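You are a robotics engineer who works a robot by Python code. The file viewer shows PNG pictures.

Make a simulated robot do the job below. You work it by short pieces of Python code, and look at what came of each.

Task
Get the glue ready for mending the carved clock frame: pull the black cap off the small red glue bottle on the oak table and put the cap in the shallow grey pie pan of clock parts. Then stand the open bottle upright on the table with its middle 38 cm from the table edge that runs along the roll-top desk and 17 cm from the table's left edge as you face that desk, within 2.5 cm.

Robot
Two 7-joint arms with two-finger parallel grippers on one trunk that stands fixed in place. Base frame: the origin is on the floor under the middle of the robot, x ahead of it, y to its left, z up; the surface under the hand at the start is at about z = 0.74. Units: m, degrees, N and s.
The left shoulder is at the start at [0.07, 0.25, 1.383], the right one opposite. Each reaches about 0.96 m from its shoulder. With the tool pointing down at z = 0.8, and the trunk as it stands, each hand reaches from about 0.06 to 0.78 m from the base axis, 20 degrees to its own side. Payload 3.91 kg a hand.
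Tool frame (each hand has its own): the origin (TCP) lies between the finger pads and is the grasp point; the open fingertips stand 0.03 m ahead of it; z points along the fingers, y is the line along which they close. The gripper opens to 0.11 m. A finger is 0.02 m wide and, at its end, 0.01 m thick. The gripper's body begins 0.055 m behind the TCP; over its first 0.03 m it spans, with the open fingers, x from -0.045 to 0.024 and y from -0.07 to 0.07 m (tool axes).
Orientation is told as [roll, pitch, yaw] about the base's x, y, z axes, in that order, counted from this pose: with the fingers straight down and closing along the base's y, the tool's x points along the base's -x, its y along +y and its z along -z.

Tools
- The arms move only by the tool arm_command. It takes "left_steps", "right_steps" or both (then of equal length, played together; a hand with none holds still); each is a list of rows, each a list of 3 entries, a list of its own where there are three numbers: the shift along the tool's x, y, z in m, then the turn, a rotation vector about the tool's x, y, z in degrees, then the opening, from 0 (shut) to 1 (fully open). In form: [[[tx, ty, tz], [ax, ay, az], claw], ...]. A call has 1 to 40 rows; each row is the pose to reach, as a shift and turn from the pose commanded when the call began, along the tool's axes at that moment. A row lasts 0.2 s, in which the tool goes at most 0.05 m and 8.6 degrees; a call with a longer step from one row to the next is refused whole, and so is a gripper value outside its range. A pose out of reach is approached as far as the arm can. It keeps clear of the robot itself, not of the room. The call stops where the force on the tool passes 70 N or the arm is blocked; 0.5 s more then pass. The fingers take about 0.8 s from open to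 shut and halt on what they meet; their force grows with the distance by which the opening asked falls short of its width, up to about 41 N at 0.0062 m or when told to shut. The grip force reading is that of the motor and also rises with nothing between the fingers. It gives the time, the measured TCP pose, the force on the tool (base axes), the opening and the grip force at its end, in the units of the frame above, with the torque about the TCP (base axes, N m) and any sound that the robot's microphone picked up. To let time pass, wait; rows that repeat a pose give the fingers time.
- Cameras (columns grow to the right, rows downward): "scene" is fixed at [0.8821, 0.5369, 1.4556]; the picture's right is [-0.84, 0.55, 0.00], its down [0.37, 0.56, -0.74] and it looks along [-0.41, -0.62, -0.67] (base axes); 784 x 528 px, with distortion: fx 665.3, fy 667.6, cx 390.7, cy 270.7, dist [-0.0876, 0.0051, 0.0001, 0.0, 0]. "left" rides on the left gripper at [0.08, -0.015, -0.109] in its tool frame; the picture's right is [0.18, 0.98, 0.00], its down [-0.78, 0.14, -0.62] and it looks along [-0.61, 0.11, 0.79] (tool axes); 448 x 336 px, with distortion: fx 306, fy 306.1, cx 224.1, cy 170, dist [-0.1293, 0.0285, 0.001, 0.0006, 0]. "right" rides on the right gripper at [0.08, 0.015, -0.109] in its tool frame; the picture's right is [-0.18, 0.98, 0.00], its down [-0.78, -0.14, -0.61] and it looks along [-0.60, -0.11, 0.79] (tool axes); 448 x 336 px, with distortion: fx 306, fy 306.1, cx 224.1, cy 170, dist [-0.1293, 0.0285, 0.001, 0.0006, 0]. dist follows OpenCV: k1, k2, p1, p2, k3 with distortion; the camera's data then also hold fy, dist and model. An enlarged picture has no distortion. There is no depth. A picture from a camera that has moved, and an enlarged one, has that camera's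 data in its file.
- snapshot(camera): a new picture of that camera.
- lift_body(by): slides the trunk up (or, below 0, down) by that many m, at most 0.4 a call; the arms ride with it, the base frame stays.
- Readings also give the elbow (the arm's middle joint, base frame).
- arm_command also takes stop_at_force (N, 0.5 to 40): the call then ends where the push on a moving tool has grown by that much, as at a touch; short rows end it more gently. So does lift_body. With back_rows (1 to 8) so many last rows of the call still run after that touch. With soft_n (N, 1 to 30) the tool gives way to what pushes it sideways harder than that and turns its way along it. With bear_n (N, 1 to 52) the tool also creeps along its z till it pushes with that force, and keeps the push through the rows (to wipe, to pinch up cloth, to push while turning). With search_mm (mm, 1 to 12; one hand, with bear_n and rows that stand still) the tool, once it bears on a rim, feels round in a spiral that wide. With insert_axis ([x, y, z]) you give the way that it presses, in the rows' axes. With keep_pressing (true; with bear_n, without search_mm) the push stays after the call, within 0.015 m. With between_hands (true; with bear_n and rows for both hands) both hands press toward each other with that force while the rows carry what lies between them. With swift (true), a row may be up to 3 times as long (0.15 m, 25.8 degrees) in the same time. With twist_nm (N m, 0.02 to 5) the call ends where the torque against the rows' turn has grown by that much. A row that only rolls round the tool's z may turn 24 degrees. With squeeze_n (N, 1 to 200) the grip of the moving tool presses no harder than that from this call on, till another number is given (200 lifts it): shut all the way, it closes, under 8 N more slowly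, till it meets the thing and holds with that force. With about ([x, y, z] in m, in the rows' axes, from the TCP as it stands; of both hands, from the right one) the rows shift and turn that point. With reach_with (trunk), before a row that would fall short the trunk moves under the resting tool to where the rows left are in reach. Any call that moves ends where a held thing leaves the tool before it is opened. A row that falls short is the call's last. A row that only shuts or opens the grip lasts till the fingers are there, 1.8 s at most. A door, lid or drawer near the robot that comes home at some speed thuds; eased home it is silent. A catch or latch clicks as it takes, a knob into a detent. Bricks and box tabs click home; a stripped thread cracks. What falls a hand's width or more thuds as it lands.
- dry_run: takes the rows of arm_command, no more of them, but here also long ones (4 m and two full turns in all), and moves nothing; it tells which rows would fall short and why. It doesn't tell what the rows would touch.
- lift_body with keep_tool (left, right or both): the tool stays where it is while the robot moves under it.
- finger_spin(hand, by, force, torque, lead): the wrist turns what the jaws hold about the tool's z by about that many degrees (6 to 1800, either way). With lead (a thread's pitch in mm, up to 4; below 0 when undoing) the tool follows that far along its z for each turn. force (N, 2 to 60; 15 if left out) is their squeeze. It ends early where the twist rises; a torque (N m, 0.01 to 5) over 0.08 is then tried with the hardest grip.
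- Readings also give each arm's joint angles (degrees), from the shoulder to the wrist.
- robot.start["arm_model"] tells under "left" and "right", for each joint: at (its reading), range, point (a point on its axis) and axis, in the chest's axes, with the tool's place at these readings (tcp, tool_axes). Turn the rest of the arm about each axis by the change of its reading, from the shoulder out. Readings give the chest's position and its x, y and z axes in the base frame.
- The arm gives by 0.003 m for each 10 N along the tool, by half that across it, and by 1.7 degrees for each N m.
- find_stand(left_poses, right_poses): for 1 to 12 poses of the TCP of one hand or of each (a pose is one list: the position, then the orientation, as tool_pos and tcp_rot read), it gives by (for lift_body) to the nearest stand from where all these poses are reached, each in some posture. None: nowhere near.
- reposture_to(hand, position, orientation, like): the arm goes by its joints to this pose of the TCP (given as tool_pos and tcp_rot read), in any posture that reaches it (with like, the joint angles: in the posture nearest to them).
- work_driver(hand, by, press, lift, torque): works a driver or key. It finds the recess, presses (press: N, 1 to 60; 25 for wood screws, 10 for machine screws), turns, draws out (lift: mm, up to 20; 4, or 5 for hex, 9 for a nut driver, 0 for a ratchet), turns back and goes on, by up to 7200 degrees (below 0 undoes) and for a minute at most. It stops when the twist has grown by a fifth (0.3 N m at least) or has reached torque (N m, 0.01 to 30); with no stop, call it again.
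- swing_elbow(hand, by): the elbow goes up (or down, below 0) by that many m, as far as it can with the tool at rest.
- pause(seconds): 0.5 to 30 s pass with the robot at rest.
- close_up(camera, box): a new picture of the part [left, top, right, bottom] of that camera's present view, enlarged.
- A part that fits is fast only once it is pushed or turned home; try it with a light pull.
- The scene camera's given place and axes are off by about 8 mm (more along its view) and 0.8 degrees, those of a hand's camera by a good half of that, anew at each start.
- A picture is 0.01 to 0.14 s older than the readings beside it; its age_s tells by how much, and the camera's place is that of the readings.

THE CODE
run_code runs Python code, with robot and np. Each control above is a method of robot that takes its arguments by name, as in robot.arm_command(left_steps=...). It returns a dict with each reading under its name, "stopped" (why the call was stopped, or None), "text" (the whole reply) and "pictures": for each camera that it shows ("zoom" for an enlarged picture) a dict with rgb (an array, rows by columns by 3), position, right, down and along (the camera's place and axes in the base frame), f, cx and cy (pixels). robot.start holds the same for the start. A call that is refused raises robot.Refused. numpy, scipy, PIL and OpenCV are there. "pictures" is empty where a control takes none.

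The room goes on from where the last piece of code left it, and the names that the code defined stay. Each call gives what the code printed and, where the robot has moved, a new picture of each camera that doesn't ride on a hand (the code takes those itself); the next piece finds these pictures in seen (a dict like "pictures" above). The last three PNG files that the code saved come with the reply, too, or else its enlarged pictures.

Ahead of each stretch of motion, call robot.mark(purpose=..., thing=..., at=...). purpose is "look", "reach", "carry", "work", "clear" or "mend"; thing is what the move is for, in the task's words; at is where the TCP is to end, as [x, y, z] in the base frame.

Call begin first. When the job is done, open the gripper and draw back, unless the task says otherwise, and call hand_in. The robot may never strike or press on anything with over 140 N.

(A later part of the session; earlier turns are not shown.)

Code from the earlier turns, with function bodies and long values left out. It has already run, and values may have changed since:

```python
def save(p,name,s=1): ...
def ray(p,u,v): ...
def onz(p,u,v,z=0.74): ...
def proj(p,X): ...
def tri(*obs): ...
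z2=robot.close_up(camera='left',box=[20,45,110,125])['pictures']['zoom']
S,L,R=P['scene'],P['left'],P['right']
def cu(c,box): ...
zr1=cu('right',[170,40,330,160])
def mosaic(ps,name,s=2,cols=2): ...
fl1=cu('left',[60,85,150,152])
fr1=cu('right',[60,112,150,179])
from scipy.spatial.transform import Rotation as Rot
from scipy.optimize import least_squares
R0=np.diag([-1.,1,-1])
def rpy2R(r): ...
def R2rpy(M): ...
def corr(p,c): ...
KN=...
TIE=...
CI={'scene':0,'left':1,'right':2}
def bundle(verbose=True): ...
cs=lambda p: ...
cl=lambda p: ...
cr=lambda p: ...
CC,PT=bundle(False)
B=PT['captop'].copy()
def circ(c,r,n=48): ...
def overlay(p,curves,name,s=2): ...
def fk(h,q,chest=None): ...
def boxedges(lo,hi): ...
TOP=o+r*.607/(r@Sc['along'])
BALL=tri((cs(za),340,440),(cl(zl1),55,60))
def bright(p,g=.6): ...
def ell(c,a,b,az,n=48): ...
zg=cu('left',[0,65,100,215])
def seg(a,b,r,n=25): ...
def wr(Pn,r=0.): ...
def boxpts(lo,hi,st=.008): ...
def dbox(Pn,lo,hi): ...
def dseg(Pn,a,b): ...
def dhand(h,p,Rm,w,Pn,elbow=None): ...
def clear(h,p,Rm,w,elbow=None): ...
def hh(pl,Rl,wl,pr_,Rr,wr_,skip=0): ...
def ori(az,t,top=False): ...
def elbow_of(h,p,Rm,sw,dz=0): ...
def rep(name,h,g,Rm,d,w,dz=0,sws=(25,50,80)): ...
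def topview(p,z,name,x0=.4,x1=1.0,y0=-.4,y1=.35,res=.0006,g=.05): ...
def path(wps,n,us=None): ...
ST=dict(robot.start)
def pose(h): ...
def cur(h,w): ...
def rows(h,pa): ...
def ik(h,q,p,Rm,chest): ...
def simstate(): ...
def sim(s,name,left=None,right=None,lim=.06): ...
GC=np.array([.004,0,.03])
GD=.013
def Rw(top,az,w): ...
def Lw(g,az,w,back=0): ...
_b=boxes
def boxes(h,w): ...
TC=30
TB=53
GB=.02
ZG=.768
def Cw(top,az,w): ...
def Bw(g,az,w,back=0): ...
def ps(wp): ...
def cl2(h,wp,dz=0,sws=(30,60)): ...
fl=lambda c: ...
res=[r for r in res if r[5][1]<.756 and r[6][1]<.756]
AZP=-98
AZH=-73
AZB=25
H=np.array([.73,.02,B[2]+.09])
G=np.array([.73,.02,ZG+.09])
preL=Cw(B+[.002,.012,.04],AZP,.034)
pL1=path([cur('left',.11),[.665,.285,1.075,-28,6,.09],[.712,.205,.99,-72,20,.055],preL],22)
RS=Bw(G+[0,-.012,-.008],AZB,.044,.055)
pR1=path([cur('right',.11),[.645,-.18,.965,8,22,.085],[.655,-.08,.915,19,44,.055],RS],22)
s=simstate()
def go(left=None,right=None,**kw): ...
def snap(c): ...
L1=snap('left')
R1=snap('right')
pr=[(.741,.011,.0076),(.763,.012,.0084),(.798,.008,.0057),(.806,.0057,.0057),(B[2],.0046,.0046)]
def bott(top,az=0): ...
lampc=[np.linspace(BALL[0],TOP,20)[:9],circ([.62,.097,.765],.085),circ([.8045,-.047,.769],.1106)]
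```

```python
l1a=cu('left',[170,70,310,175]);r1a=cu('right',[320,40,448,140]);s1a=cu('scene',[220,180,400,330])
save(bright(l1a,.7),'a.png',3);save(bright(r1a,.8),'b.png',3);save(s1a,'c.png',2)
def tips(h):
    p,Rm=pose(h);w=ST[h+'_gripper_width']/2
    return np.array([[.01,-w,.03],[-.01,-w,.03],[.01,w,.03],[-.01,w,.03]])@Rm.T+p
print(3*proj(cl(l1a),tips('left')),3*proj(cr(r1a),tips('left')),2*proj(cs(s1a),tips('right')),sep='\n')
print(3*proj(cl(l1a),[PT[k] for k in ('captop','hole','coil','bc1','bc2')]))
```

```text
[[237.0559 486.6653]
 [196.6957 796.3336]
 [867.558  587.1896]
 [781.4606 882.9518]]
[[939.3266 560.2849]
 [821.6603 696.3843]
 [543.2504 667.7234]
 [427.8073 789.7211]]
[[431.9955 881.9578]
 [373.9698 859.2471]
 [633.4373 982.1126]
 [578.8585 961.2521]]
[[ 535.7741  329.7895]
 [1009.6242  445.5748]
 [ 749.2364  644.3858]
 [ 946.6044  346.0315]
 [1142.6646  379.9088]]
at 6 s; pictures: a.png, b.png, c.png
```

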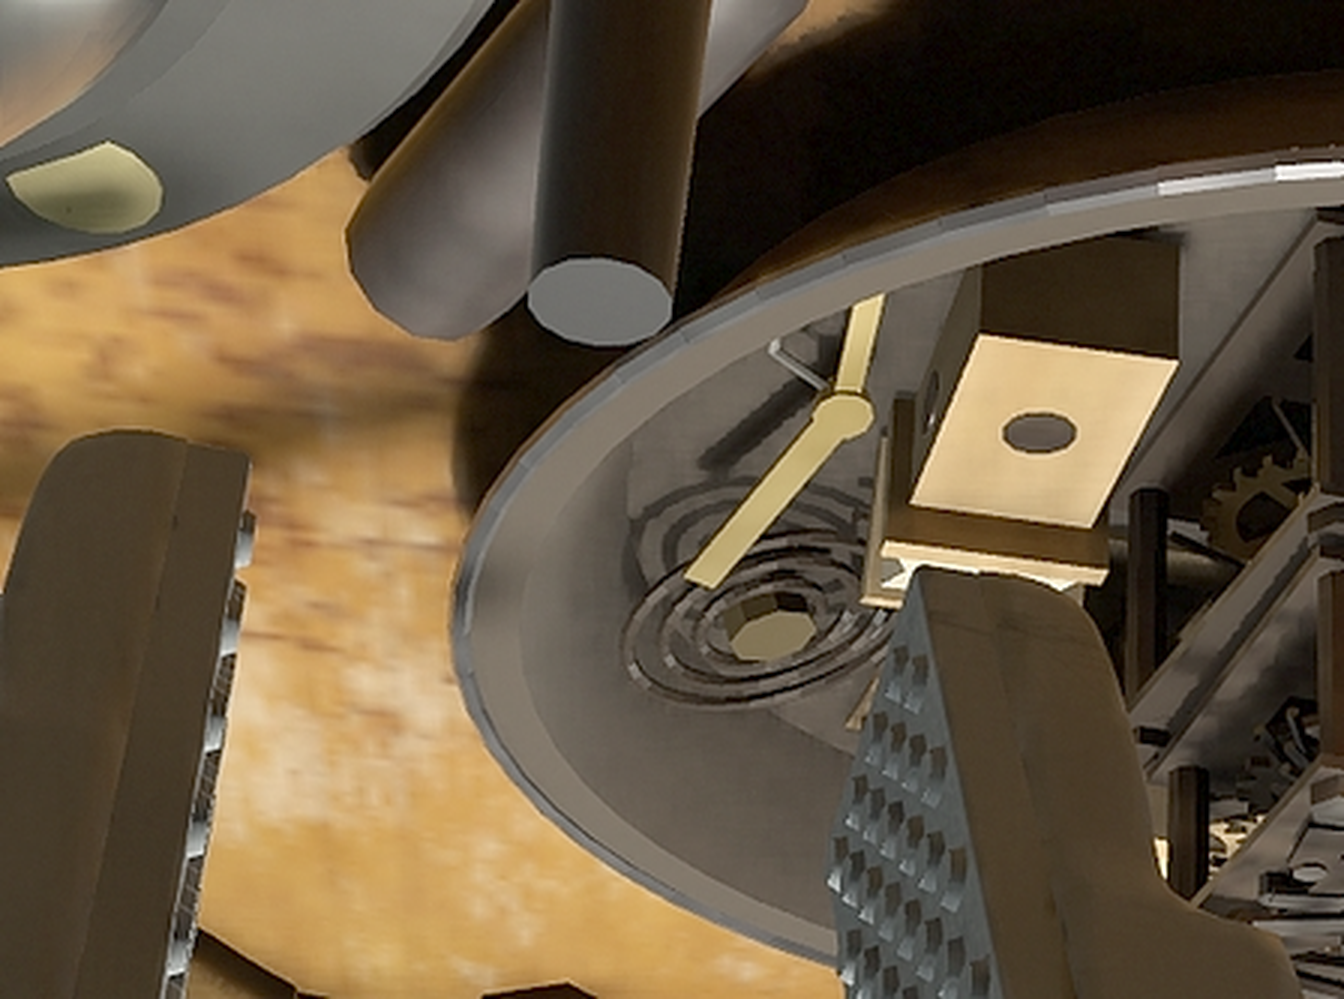

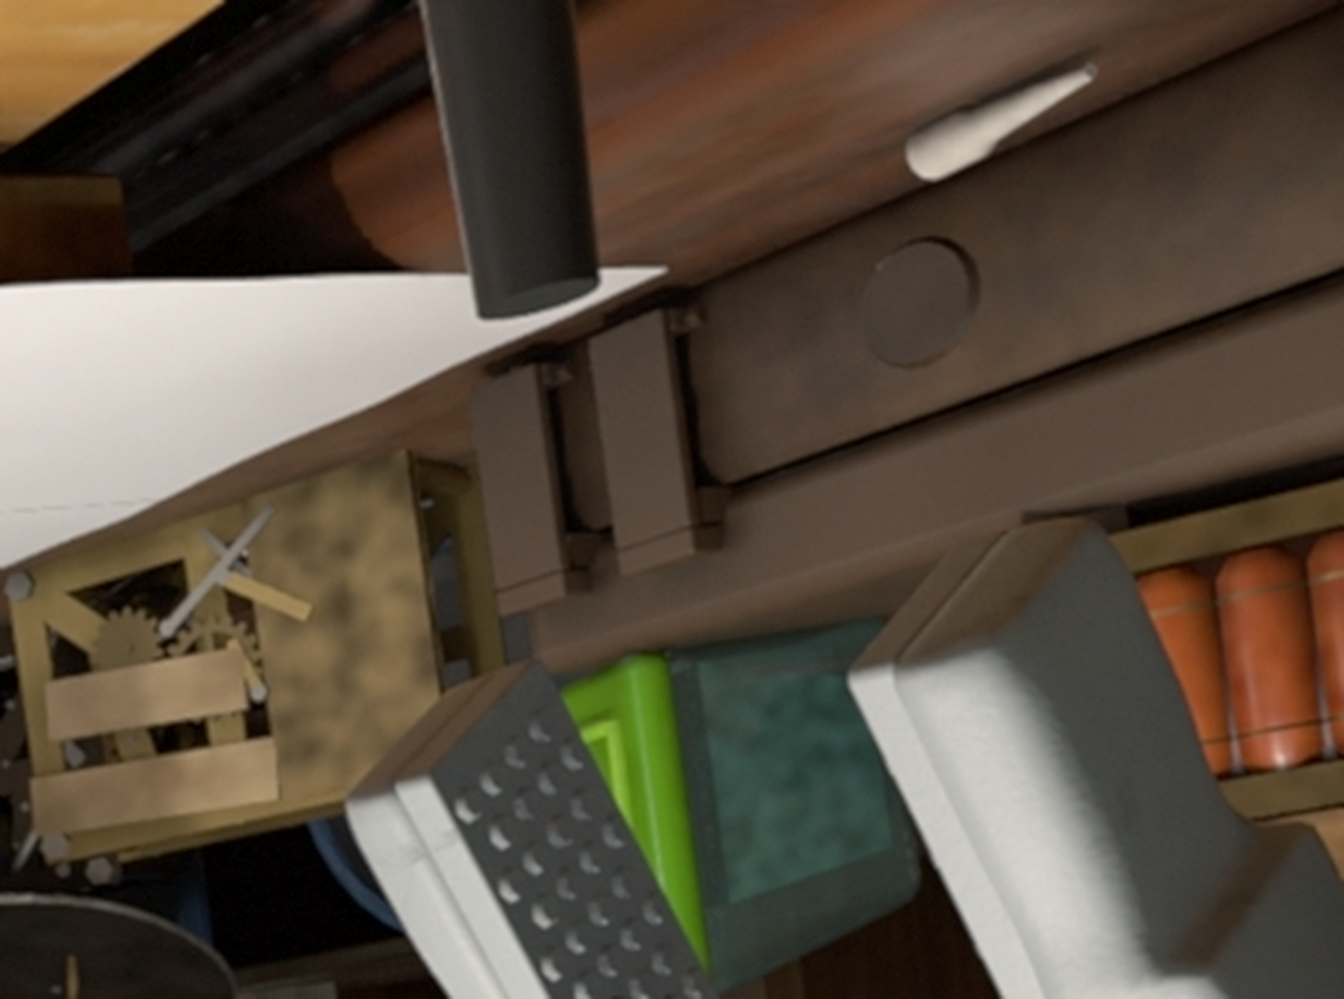

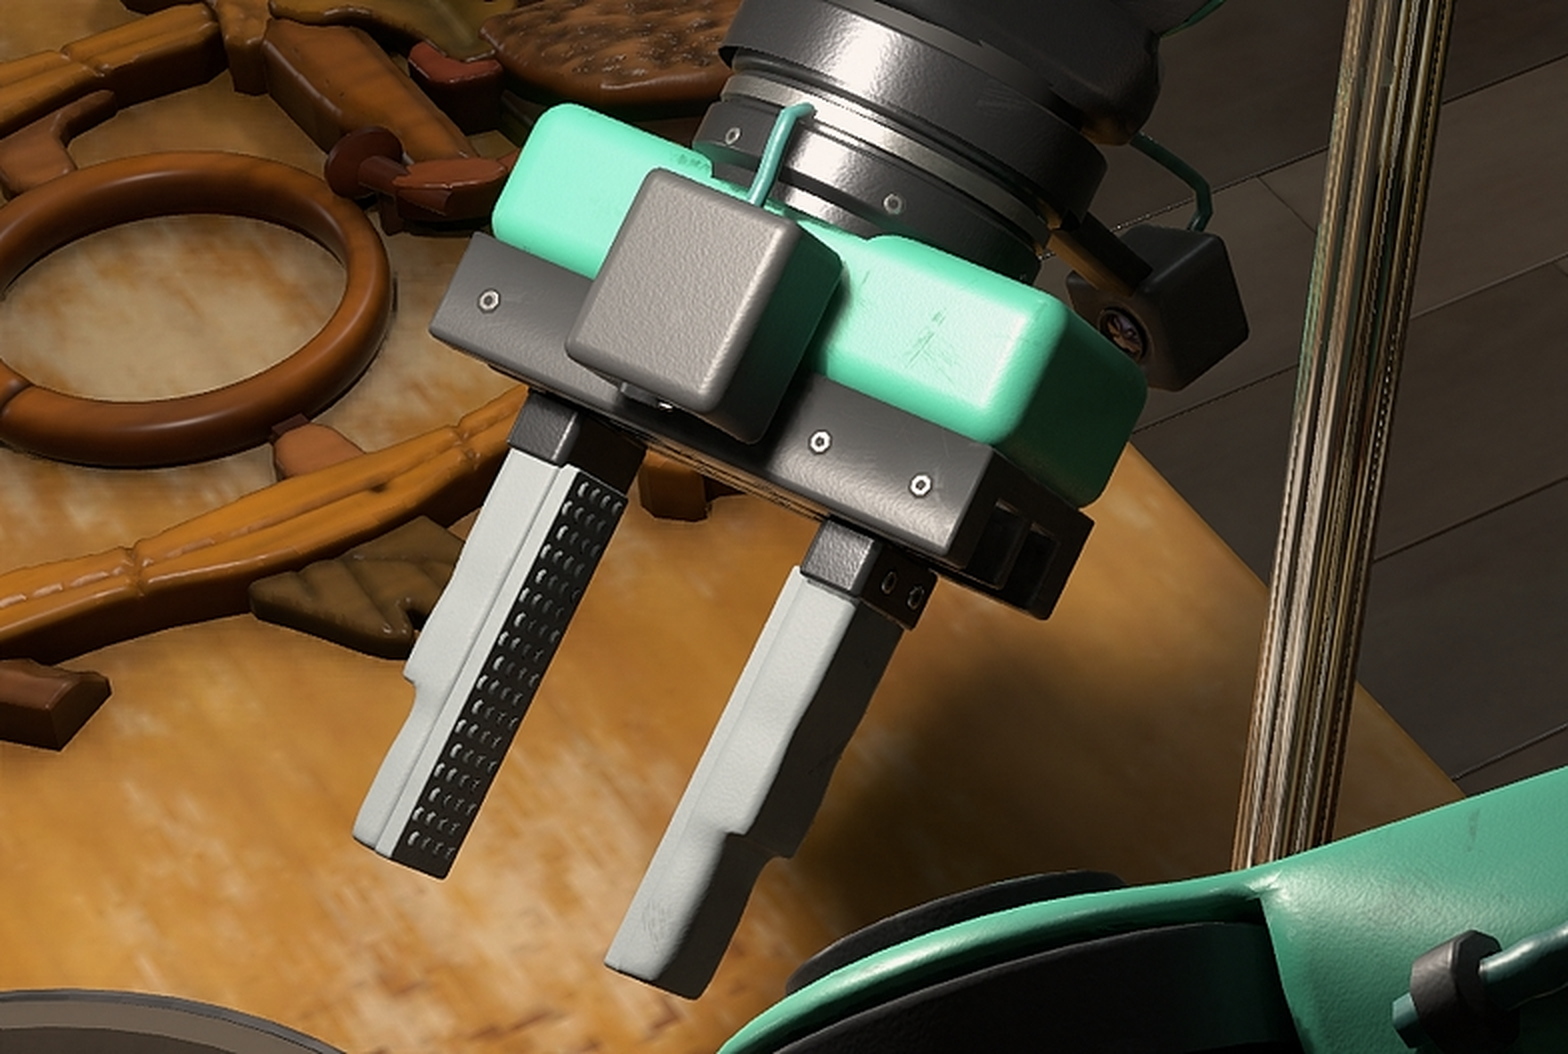

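```python
def intool(p,pos,rot):
    Rm=rpy2R(rot);return Rm.T@(p['position']-pos),Rm.T@p['right'],Rm.T@p['along']
S0=robot.start
for h_,a,b in (('left',(L,z2,fl1,zg),(L1,l1a)),('right',(R,zr1,fr1),(R1,r1a))):
    for p in a: print(h_,0,*intool(p,S0[h_+'_tool_pos'],S0[h_+'_tcp_rot']))
    for p in b: print(h_,1,*intool(p,ST[h_+'_tool_pos'],ST[h_+'_tcp_rot']))
```

```text
left 0 [ 0.0773 -0.0141 -0.1075] [ 0.1791  0.9838 -0.0004] [-0.6038  0.1102  0.7895]
left 0 [ 0.0773 -0.0141 -0.1075] [ 0.1791  0.9838 -0.0004] [-0.6038  0.1102  0.7895]
left 0 [ 0.0773 -0.0141 -0.1075] [ 0.1791  0.9838 -0.0004] [-0.6038  0.1102  0.7895]
left 0 [ 0.0773 -0.0141 -0.1075] [ 0.1791  0.9838 -0.0004] [-0.6038  0.1102  0.7895]
left 1 [ 0.0809 -0.0129 -0.1089] [ 0.1764  0.9843 -0.0009] [-0.6054  0.1092  0.7884]
left 1 [ 0.0809 -0.0129 -0.1089] [ 0.1764  0.9843 -0.0009] [-0.6054  0.1092  0.7884]
right 0 [ 0.0801  0.015  -0.1068] [-0.1766  0.9843  0.0006] [-0.605  -0.1091  0.7887]
right 0 [ 0.0801  0.015  -0.1068] [-0.1766  0.9843  0.0006] [-0.605  -0.1091  0.7887]
right 0 [ 0.0801  0.015  -0.1068] [-0.1766  0.9843  0.0006] [-0.605  -0.1091  0.7887]
right 1 [ 0.0833  0.0162 -0.1095] [-0.1786  0.984  -0.0006] [-0.6074 -0.1098  0.7868]
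right 1 [ 0.0833  0.0162 -0.1095] [-0.1786  0.984  -0.0006] [-0.6074 -0.1098  0.7868]
at 6 s; pictures: none, as the robot has not moved
```

```python
# stations: reported tool pose + reported camera pose ; unknown true tool offset per station
STA={}
def station(name,h,p,S_):
    STA[name]=dict(h=h,pos=np.array(S_[h+'_tool_pos']),R=rpy2R(S_[h+'_tcp_rot']),cam=p['position'].copy())
station('l0','left',L,S0);station('r0','right',R,S0);station('l1','left',L1,ST);station('r1','right',R1,ST)
MT={}
for h_,p,n in (('left',L,'l0'),('right',R,'r0')):
    A=STA[n]['R'].T@np.stack([p['right'],p['down'],p['along']],1);U,_,Vt=np.linalg.svd(A)
    MT[h_]=(np.array([.08,-.015 if h_=='left' else .015,-.109]),U@Vt)
def toolp(n,E): s=STA[n];return s['pos']+E[n][:3],Rot.from_rotvec(E[n][3:]).as_matrix()@s['R']
def camq(n,p,C,E):
    if n=='scene':return corr(p,C[0])
    h=STA[n]['h'];t,Rm=toolp(n,E);q=dict(p);q['position']=t+Rm@MT[h][0];q['right'],q['down'],q['along']=(Rm@MT[h][1]).T
    return corr(q,C[CI[h]])
m={'scene':'scene','left':'l0','right':'r0'}
T2={k:[(m[c],p,u,v) for c,p,u,v in o] for k,o in TIE.items()}
T2['captop']+=[('l1',l1a,600/3,301/3),('r1',r1a,539/3,299/3)]
T2['hole']+=[('l1',l1a,1040/3,432/3)];T2['coil']+=[('l1',l1a,774/3,637/3)]
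T2['bc1']+=[('l1',l1a,980/3,334/3)];T2['bc2']+=[('l1',l1a,1178/3,360/3)]
T2['knob']+=[('l1',L1,428/3,338/3)]
K2=[]
for c,p,u,v,Y,sg in KN:
    n='l0' if Y[1]>0 else 'r0';K2.append((m[c],p,u,v,n,R0.T@(Y-STA[n]['pos']),sg))
wl=.0339/2;wr_=.0448/2
K2+=[('l1',l1a,252/3,452/3,'l1',[.01,-wl,.03],.0005),('l1',l1a,914/3,566/3,'l1',[.01,wl,.03],.0005),
('r1',r1a,533/3,658/3,'l1',[.01,wl,.03],.0006),('r1',r1a,430/3,778/3,'l1',[-.01,wl,.03],.0006),('r1',r1a,846/3,678/3,'l1',[-.01,-wl,.03],.0006),
('scene',s1a,445/2,881/2,'r1',[.01,-wr_,.03],.0006),('scene',s1a,390/2,860/2,'r1',[-.01,-wr_,.03],.0006),('scene',s1a,603/2,967/2,'r1',[-.01,wr_,.03],.0006)]
def bundle2(alpha,sig,show=False):
    names=list(T2);sn=list(STA);k0=19+6*len(sn)
    X0=np.concatenate([tri(*[(o[1],o[2],o[3]) for o in T2[n]])[0] for n in names])
    dcam={n:s['cam']-s['pos']-s['R']@MT[s['h']][0] for n,s in STA.items()}
    def res(x,show=False):
        C=x[:18].reshape(3,6);gap=x[18];E=dict(zip(sn,x[19:k0].reshape(-1,6)));X=x[k0:].reshape(-1,3);out=[gap/.002]
        out+=list(C[0]/[.006,.006,.012,.01,.01,.01])
        for i in (1,2): out+=list(C[i]/[.003,.003,.006,.006,.006,.006])
        for n in sn: out+=list((E[n][:3]-alpha*dcam[n])/sig)+list(E[n][3:]/.003)
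        for c,p,u,v,n,Y,s in K2:
            t,Rm=toolp(n,E);Y=t+Rm@(np.array(Y)+[0,gap*np.sign(Y[1]),0])
            q=camq(c,p,C,E);e=(proj(q,Y)[0]-[u,v])/q['f']*((Y-q['position'])@q['along']);out+=list(e/s)
            if show: print(c,n,np.round(e*1000,1),end='; ')
        for n,Y in zip(names,X):
            es=[]
            for c,p,u,v in T2[n]:
                q=camq(c,p,C,E);e=(proj(q,Y)[0]-[u,v])/q['f']*((Y-q['position'])@q['along']);out+=list(e/.0004);es.append(np.round(e*1000,1))
            if show: print(n,Y,*es)
        return np.array(out)
    s=least_squares(res,np.r_[np.zeros(k0),X0],x_scale=.01,method='lm',max_nfev=1200)
    if show:res(s.x,True);print('dcam',dcam)
    return s.cost,s.x[:18].reshape(3,6),dict(zip(sn,s.x[19:k0].reshape(-1,6))),dict(zip(names,s.x[k0:].reshape(-1,3))),s.x[18]
for alpha,sig in ((0,.0005),(1,.0005),(0,.003)):
    cost,C2,E2,P2,gap=bundle2(alpha,sig,sig>.001)
    t,Rm=toolp('l1',E2)
    print(alpha,sig,'cost',cost,'gap',gap,'cap',P2['captop'],'cap in left reading frame',STA['l1']['pos']+STA['l1']['R']@Rm.T@(P2['captop']-t));print(C2[:,:3]*1000,{k:v*1000 for k,v in E2.items()})
```

```text
0 0.0005 cost 24.642553661809373 gap 0.0008498760832575913 cap [0.7139 0.1275 0.8399] cap in left reading frame [0.7139 0.1277 0.8399]
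[[-3.4843 -5.2598 -1.8346]
 [-0.8255 -5.5922  4.6985]
 [ 2.9553  0.1725  2.5945]] {'l0': array([ 0.1902,  0.0041, -0.142 , -0.9114, -1.9793, -0.6714]), 'r0': array([ 0.2762, -0.3572,  0.2623, -1.0367, -1.346 ,  0.2518]), 'l1': array([ 0.1014, -0.267 ,  0.0056,  0.4342,  0.463 , -0.5927]), 'r1': array([-0.5759,  0.6518, -0.1552,  1.1351,  0.5018,  1.8587])}
1 0.0005 cost 32.980660168562395 gap 0.000745927798183622 cap [0.7146 0.128  0.8387] cap in left reading frame [0.7135 0.1275 0.8397]
[[-4.7252 -2.0914  0.2192]
 [-0.4473 -5.4998  5.1705]
 [ 2.8398 -0.0753  3.0438]] {'l0': array([ 2.5213,  0.8625, -1.5497, -0.2721, -0.3896, -2.2406]), 'r0': array([-0.3297, -0.1805, -1.7806, -0.1639,  0.3324,  1.0761]), 'l1': array([ 1.3021,  0.4034, -0.9713,  0.0281,  2.4105, -2.5173]), 'r1': array([-1.3963,  0.4801, -2.2664,  3.861 , -1.2595, -1.0704])}
scene r0 [1.  0.5]; scene r0 [0.3 0.5]; scene r0 [-0.3 -0.1]; scene r0 [-0.3 -0.4]; scene l0 [ 0.1 -0.7]; scene l0 [-0.1 -0.1]; scene l0 [-0.1  0.8]; l0 l0 [-0.1 -0.1]; l0 l0 [-0.1  0.2]; l0 l0 [-0.  -0.1]; l0 l0 [-0.1  0.2]; r0 r0 [ 0.1 -0.3]; r0 r0 [ 0.1 -0.1]; r0 r0 [0.1 0. ]; r0 r0 [-0.   0.2]; l1 l1 [-0.1 -0.2]; l1 l1 [ 0.2 -0.4]; r1 l1 [0.6 0. ]; r1 l1 [-0.7  0.2]; r1 l1 [-0.2  0. ]; scene r1 [0.2 0.2]; scene r1 [-0.2 -0. ]; scene r1 [-0.2 -0.3]; hole [ 0.7624 -0.0042  0.7586] [-0.1 -0.1] [ 0.  -0.1] [ 0.1 -0.1] [0.1 0. ]
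coil [ 0.737  -0.0638  0.7551] [ 0.5 -0.1] [-0.1  0.7] [-0.2 -0.3]
bc1 [0.7524 0.0138 0.7584] [-0.4 -0.2] [ 0.2 -0.2] [-0.1 -0.1] [ 0.  -0.2]
bc2 [0.7744 0.0121 0.759 ] [0.2 0.2] [-0.2 -0.2] [0.2 0.2] [-0.   0.4]
lever [ 0.732  -0.0003  0.7467] [-0.2  0. ] [ 0.1 -0.2]
captop [0.7132 0.1279 0.8396] [-0.  -0.1] [-0.2  0.2] [-0.  -0.3] [ 0.1 -0.1]
driver [0.7629 0.1433 0.7488] [0.1 0.1] [-0.2  0. ]
fa [0.5861 0.3618 1.0209] [-0.2 -0.1] [ 0.3 -0.1]
fb [0.5255 0.4154 1.0206] [ 0.2 -0. ] [-0.2  0. ]
apex [ 0.8135 -0.3467  0.752 ] [0.1 0.1] [-0.   0.1]
fend [ 0.7134 -0.2383  0.752 ] [-0.2 -0. ] [ 0.1 -0.2]
wire [ 0.7812 -0.2476  0.7413] [0. 0.] [-0.  0.]
cross [ 0.6802 -0.2702  0.7537] [0. 0.] [-0.  0.]
knob [0.6495 0.0892 0.8301] [0.1 0.4] [ 0.  -0.3] [0.2 0.5]
dcam {'l0': array([ 0.0027,  0.0009, -0.0015]), 'r0': array([-0.0001,  0.    , -0.0022]), 'l1': array([ 0.0022,  0.0005, -0.0005]), 'r1': array([-0.0026,  0.0001, -0.0023])}
0 0.003 cost 19.38264594846521 gap 0.0009361398105790065 cap [0.7132 0.1279 0.8396] cap in left reading frame [0.714  0.1281 0.8399]
[[-3.3969 -1.2659 -2.8936]
 [-0.6373 -5.3756  4.3677]
 [ 2.8238  0.6205  2.4288]] {'l0': array([ 0.2575,  0.9728, -0.7369, -1.4156, -0.8725, -1.1034]), 'r0': array([ 0.6677, -1.8229,  0.7491, -0.2582, -0.5234,  1.436 ]), 'l1': array([-0.665 , -0.1588, -0.3261,  0.0286,  0.6853, -0.2585]), 'r1': array([-0.9275,  1.5397, -0.0424,  0.3057,  0.1197,  0.0249])}
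at 6 s; pictures: none, as the robot has not moved
```

```python
B=np.array([.7138,.1278,.8399]);GD=.014
def now(h,p):
    t,Rm=pose(h);q=dict(p);q['position']=t+Rm@MT[h][0];q['right'],q['down'],q['along']=(Rm@MT[h][1]).T
    return corr(q,C2[CI[h]])
cs=lambda p:corr(p,C2[0])
pa=path([cur('left',.034),Cw(B+[0,.002,.015],AZP,.028),Cw(B,AZP,.024)],6)
pa.append((pa[-1][0],pa[-1][1],0))
robot.mark(purpose='reach',thing='black cap of the small red glue bottle',at=[float(x) for x in pa[-1][0]])
r=go(left=pa,squeeze_n=30);print('aim',pa[-1][0])
pr=[(.740,.011,.0076),(.762,.012,.0084),(.797,.008,.0057),(.805,.0057,.0057),(B[2],.0046,.0046)]
L2=now('left',snap('left'));r2a=now('right',cu('right',[300,0,448,110]))
overlay(bright(L2,.8),bott(B),'a.png',3);overlay(r2a,bott(B),'b.png',2)
```

```text
time_s: 8.1
left_tool_pos: [0.7165, 0.139, 0.8532]
left_tcp_rot: [0.1, -29.9, -98.0]
left_wrist_force: [-1.1, -0.5, 1.2]
left_torque: [-0.05, 0.05, -0.01]
left_gripper_width: 0.0092
left_finger_force: 27.7
left_joint angles: [50.4, 11.1, -49.0, 34.1, 75.0, -71.6, -92.3]
left_elbow: [0.3827, 0.311, 1.1415]
right_tool_pos: [0.6751, -0.0181, 0.8955]
right_tcp_rot: [0.2, -52.8, 24.7]
right_wrist_force: [0.4, 0.2, -0.2]
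right_torque: [-0.02, 0.01, 0.02]
right_gripper_width: 0.0448
right_finger_force: 0.0
right_joint angles: [41.8, 21.1, -75.2, 79.7, 2.9, -38.1, 58.2]
right_elbow: [0.325, -0.3746, 1.1037]
left joints allow a turn about the tool's z of: [80.0, -270.0]
trunk travel left (down, up): [-0.818, 0.122]
chest position: [0.0065, -0.0008, 1.3838]
chest axes: [[1.0, 0.0, -0.0044], [0.0, 1.0, -0.0002], [0.0044, 0.0002, 1.0]]
aim [0.7154 0.1392 0.8539]
at 8 s; pictures: scene, a.png, b.png
```

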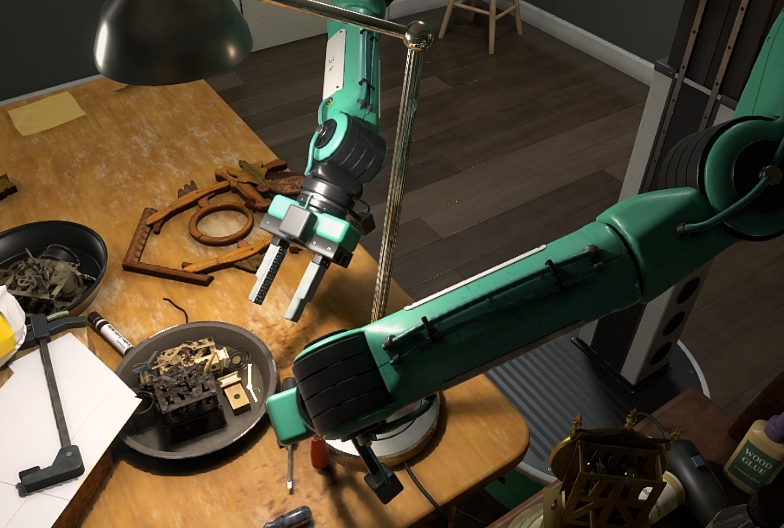

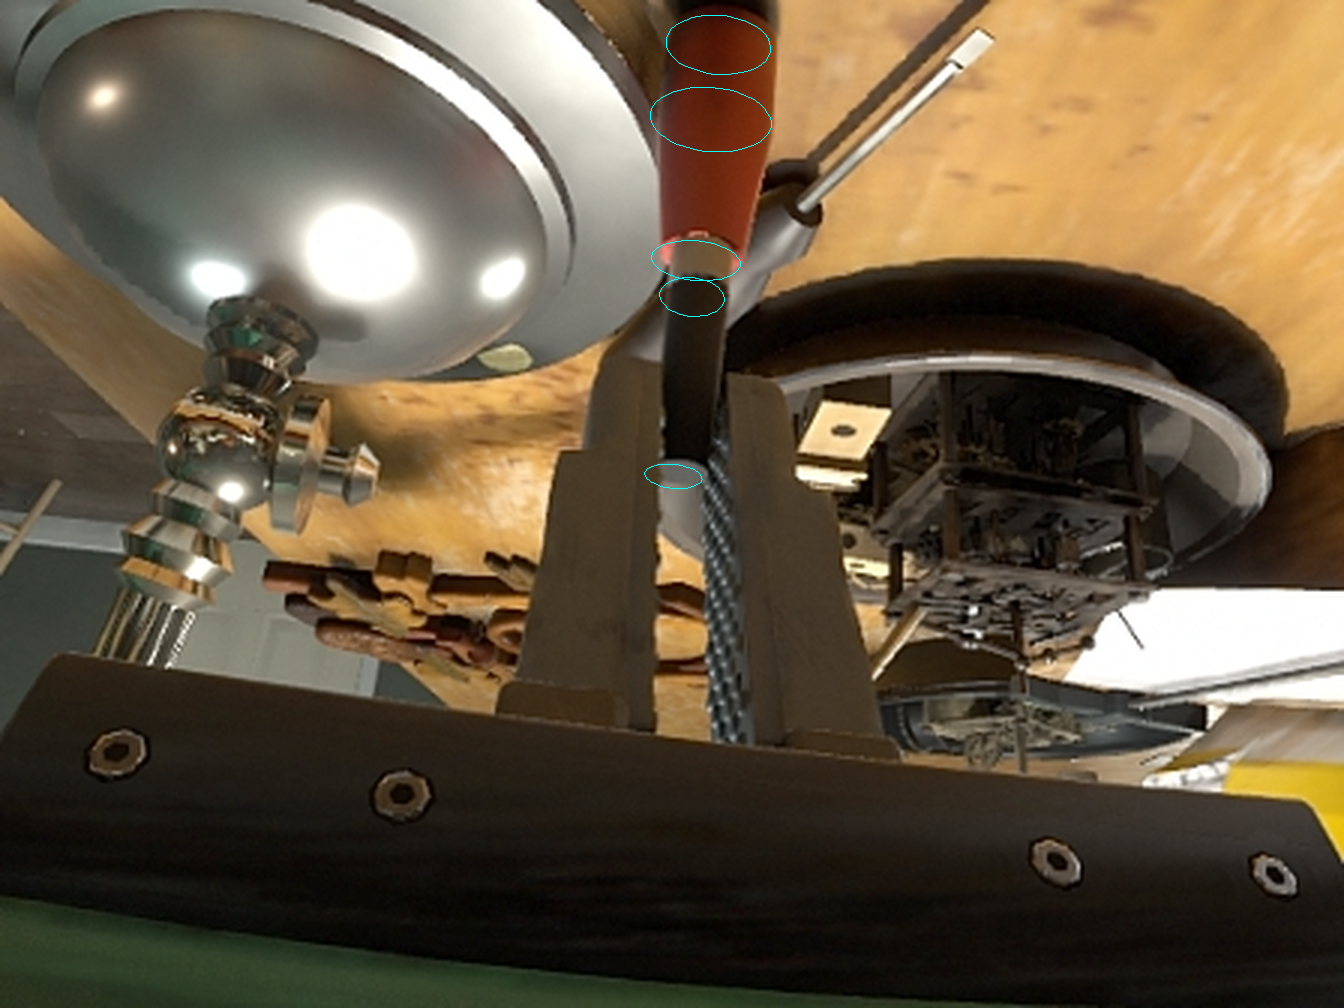

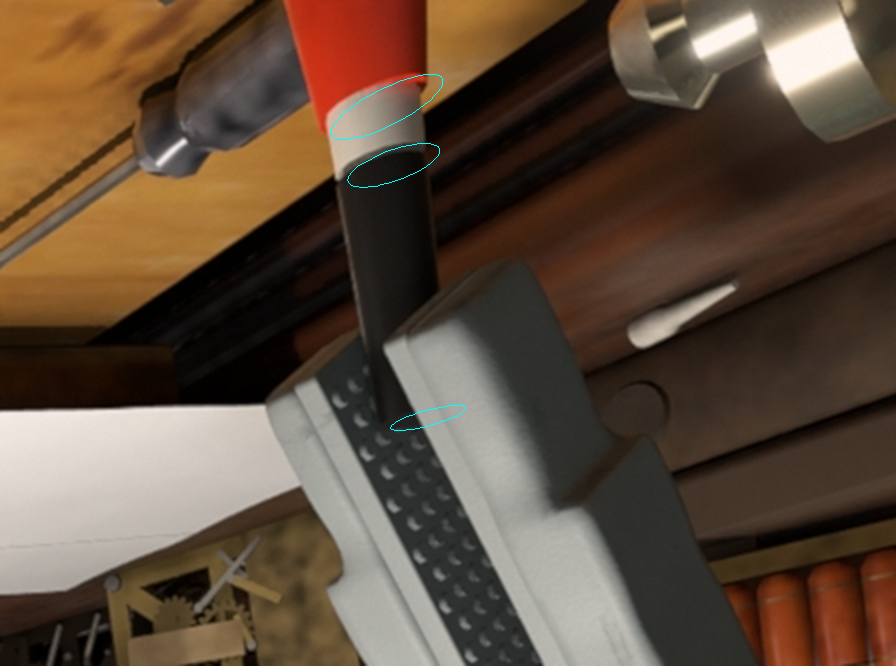

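```python
B2=B+[.0012,0,0]
t,Rm=pose('left');TOPL=Rm.T@(B2-t);AXL=Rm.T@[0,0,1.];print(TOPL,AXL)
ZG=.767
H=np.array([.73,.02,B[2]+.09]);G=np.array([.73,.02,ZG+.09])
pa=path([cur('left',0),Cw(B2+[.004,0,.035],AZP+1,0),Cw([.727,.088,B[2]+.078],-87,0),Cw(H,AZH,0)],13)
s=simstate();sim(s,'carry',left=[(p,Rr,.01) for p,Rr,w in pa])
robot.mark(purpose='carry',thing='small red glue bottle',at=[float(x) for x in pa[-1][0]])
r=go(left=pa);print('aim',pa[-1][0])
t,Rm=pose('left');top=t+Rm@TOPL;print(top)
L3=now('left',snap('left'));R3=now('right',snap('right'))
overlay(bright(L3,.8),bott(top,25),'a.png',3);overlay(R3,bott(top,25),'b.png',3)
```

```text
[-0.0032  0.      0.0172] [-0.4985  0.0015 -0.8669]
carry {'l:pole': (0.048, 0), 'l:lbase': (0.059, 0), 'hands': (0.035, 12)}
    left [ 49.  11. -51.  56.  63. -66. -46.] elbow [0.3794 0.3076 1.1356] step 0.018 3.3
time_s: 11.1
left_tool_pos: [0.7224, 0.0307, 0.9442]
left_tcp_rot: [0.1, -30.0, -73.1]
left_wrist_force: [-0.1, -0.3, 0.0]
left_torque: [0.01, -0.01, -0.03]
left_gripper_width: 0.0092
left_finger_force: 27.2
left_joint angles: [48.8, 11.7, -51.5, 59.3, 62.3, -66.1, -43.8]
left_elbow: [0.3769, 0.3152, 1.1319]
right_tool_pos: [0.675, -0.0182, 0.8957]
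right_tcp_rot: [0.2, -52.8, 24.7]
right_wrist_force: [-0.5, 0.1, 0.0]
right_torque: [0.03, 0.0, 0.02]
right_gripper_width: 0.0448
right_finger_force: 0.0
right_joint angles: [41.9, 21.1, -75.2, 79.8, 3.0, -38.2, 58.2]
right_elbow: [0.3266, -0.3768, 1.1047]
left joints allow a turn about the tool's z of: [130.0, -240.0]
trunk travel left (down, up): [-0.818, 0.122]
chest position: [0.0064, -0.0011, 1.3833]
chest axes: [[1.0, 0.0, -0.0042], [0.0, 1.0, 0.0001], [0.0042, -0.0001, 1.0]]
aim [0.7266 0.031  0.9439]
[0.7258 0.0199 0.9309]
at 11 s; pictures: scene, a.png, b.png
```

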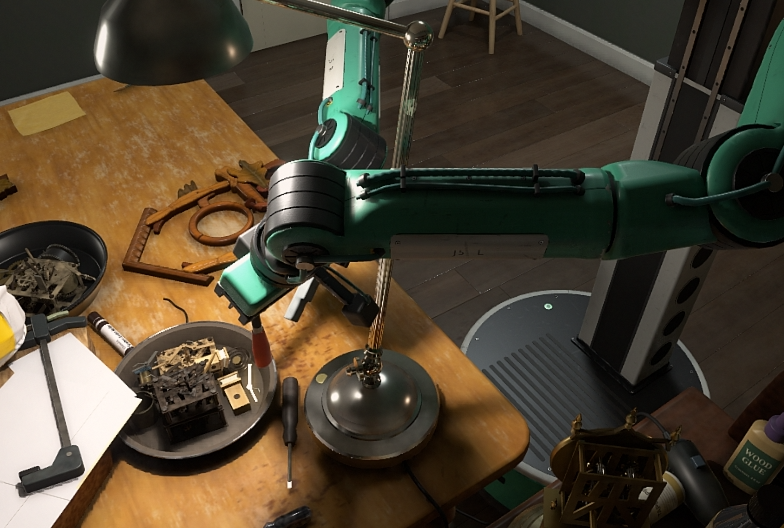

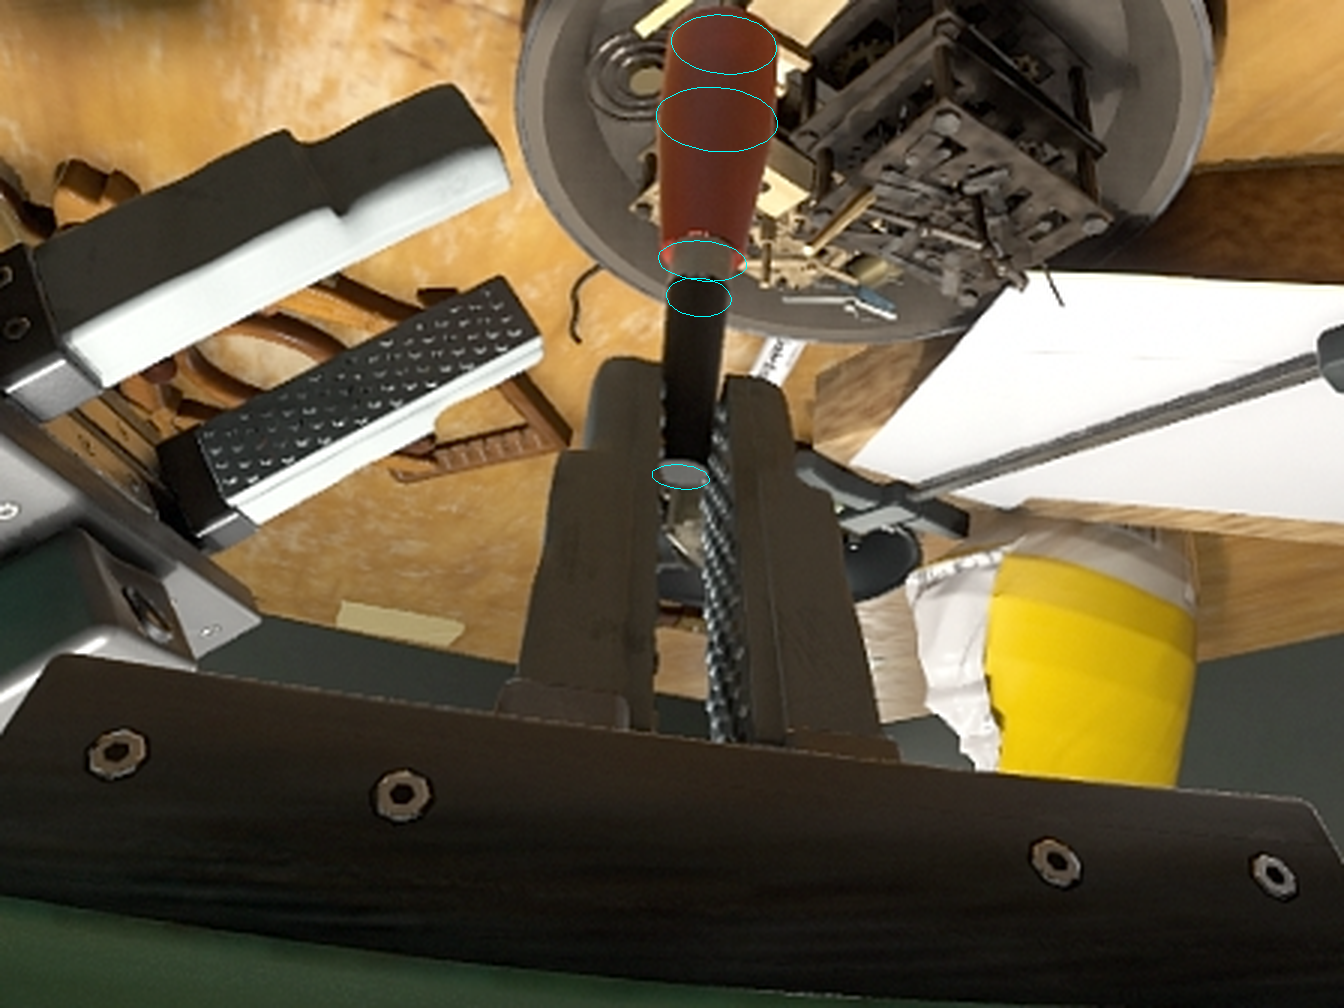

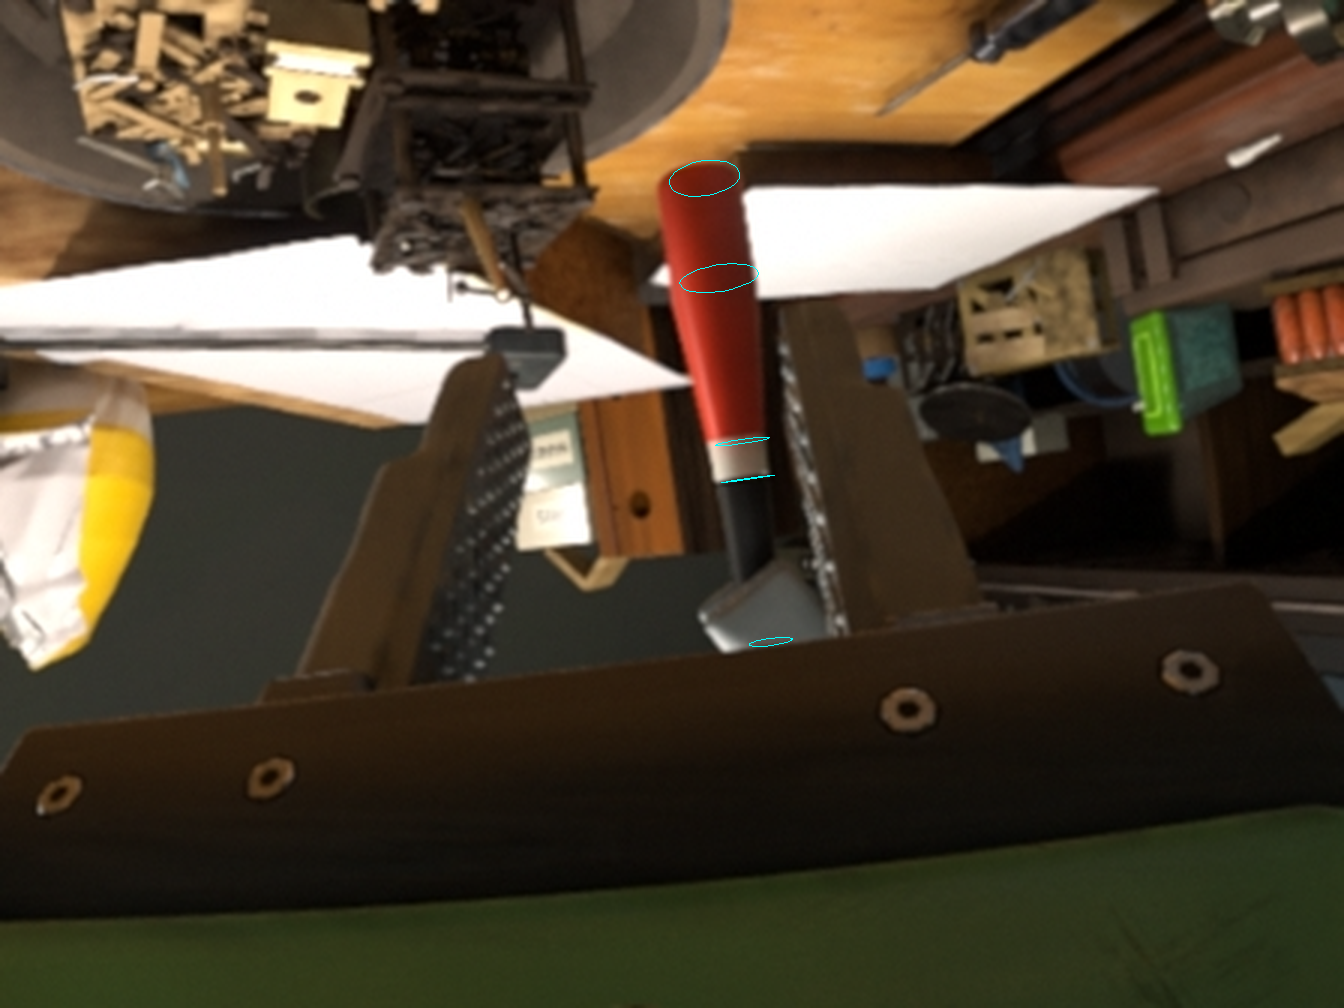

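```python
G=np.array([.7264,.0187,.831+.0255]);GB=.019
pa=path([cur('right',.044),Bw(G,AZB,.04,.025),Bw(G,AZB,.032)],8)
s=simstate();sim(s,'in',right=pa)
robot.mark(purpose='reach',thing='small red glue bottle',at=[float(x) for x in pa[-1][0]])
r=go(right=pa);print('aim',pa[-1][0])
L4=now('left',snap('left'));R4=now('right',snap('right'))
t,Rm=pose('right');gt=t+GB*Rm[:,2]+[0,0,.0999-.0255]
overlay(bright(L4,.8),bott(gt,25),'a.png',3);overlay(R4,bott(gt,25),'b.png',3)
```

```text
in {'r:pole': (0.035, 7), 'r:parts': (0.05, 7), 'hands': (0.015, 7), 'arms': (0.056, 7)}
    right [ 44.  13. -76.  64.   3. -31.  57.] elbow [ 0.3485 -0.3191  1.103 ] step 0.009 0.1
time_s: 12.9
left_tool_pos: [0.7226, 0.0312, 0.9442]
left_tcp_rot: [0.1, -30.0, -73.1]
left_wrist_force: [0.8, 0.3, 0.5]
left_torque: [0.02, -0.03, -0.04]
left_gripper_width: 0.0092
left_finger_force: 27.8
left_joint angles: [48.8, 11.8, -51.5, 59.3, 62.3, -66.1, -43.9]
left_elbow: [0.3769, 0.3152, 1.1319]
right_tool_pos: [0.7125, 0.0129, 0.8668]
right_tcp_rot: [-0.4, -53.0, 25.3]
right_wrist_force: [0.1, -0.4, 0.3]
right_torque: [0.02, -0.02, -0.01]
right_gripper_width: 0.0331
right_finger_force: 0.1
right_joint angles: [43.3, 13.0, -75.0, 65.4, 2.6, -32.1, 56.9]
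right_elbow: [0.3409, -0.3213, 1.0992]
right joints allow a turn about the tool's z of: [130.0, -310.0]
trunk travel left (down, up): [-0.818, 0.122]
chest position: [0.0059, 0.0001, 1.3835]
chest axes: [[1.0, 0.0, -0.0044], [0.0, 1.0, -0.0002], [0.0044, 0.0002, 1.0]]
aim [0.7126 0.0123 0.8679]
at 13 s; pictures: scene, a.png, b.png
```

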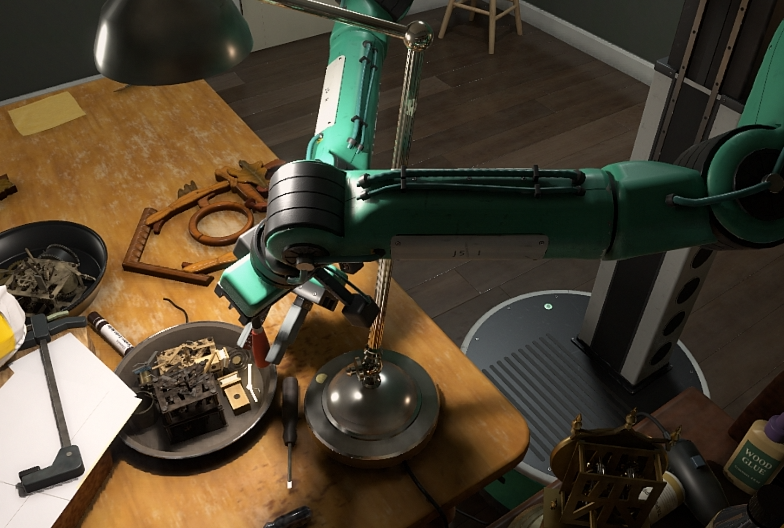

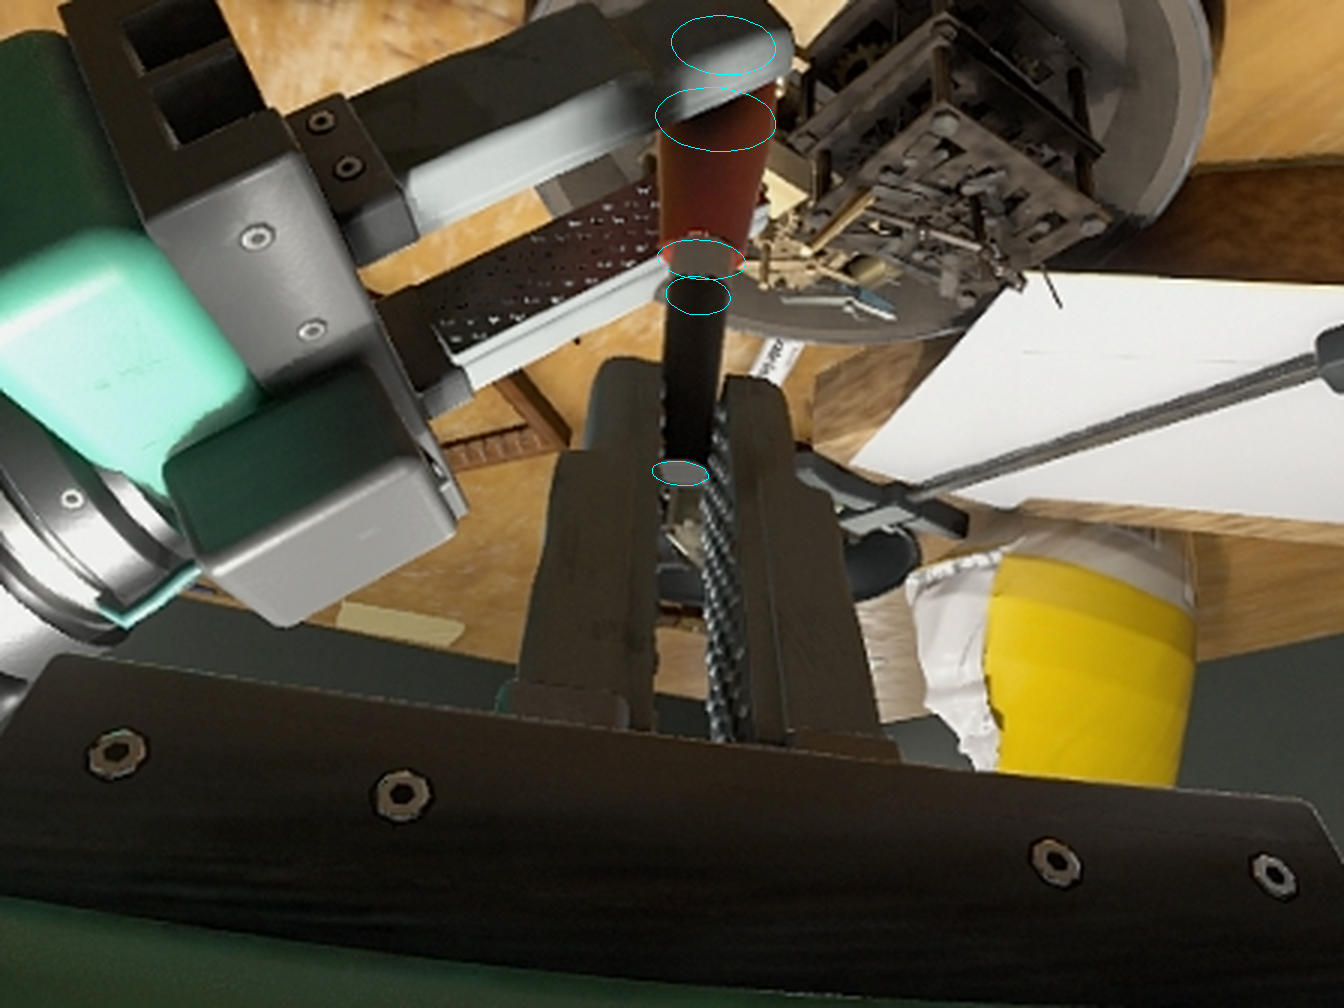

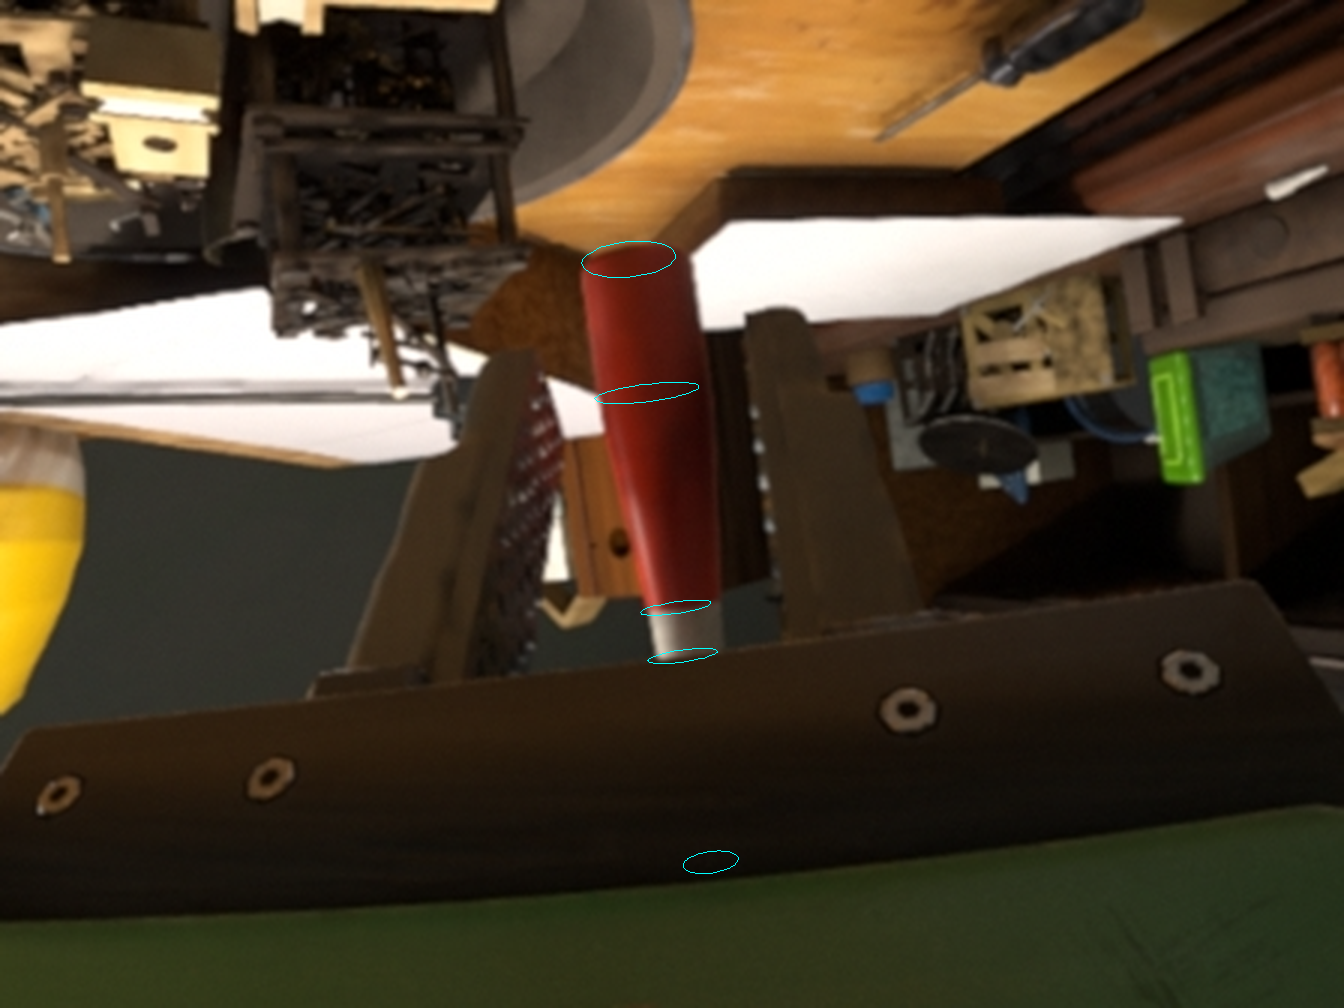

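```python
r=robot.arm_command(right_steps=[[[0,.001,0],[0,0,0],0]],squeeze_n=20);ST.update(r);print(r['text'])
L5=now('left',snap('left'));R5=now('right',snap('right'))
t,Rm=pose('right');gt=t+GB*Rm[:,2]+[0,0,.0999-.0255]
overlay(bright(L5,.8),bott(gt,25),'a.png',2);overlay(R5,bott(gt,25),'b.png',2)
```

```text
time_s: 14.0
left_tool_pos: [0.7224, 0.0312, 0.944]
left_tcp_rot: [0.0, -30.0, -73.1]
left_wrist_force: [-0.1, -0.9, -0.7]
left_torque: [0.0, 0.04, 0.0]
left_gripper_width: 0.0092
left_finger_force: 28.3
left_joint angles: [48.8, 11.7, -51.5, 59.3, 62.4, -66.1, -43.9]
left_elbow: [0.3769, 0.3152, 1.1319]
right_tool_pos: [0.7119, 0.0141, 0.8665]
right_tcp_rot: [-0.2, -52.8, 25.2]
right_wrist_force: [-0.1, 0.2, 0.5]
right_torque: [-0.02, 0.01, 0.0]
right_gripper_width: 0.0172
right_finger_force: 19.3
right_joint angles: [43.3, 12.9, -75.0, 65.5, 2.8, -32.3, 56.9]
right_elbow: [0.3409, -0.3213, 1.0992]
right joints allow a turn about the tool's z of: [130.0, -310.0]
trunk travel left (down, up): [-0.818, 0.122]
chest position: [0.0059, 0.0001, 1.3835]
chest axes: [[1.0, 0.0, -0.0044], [0.0, 1.0, -0.0001], [0.0044, 0.0001, 1.0]]
at 14 s; pictures: scene, a.png, b.png
```

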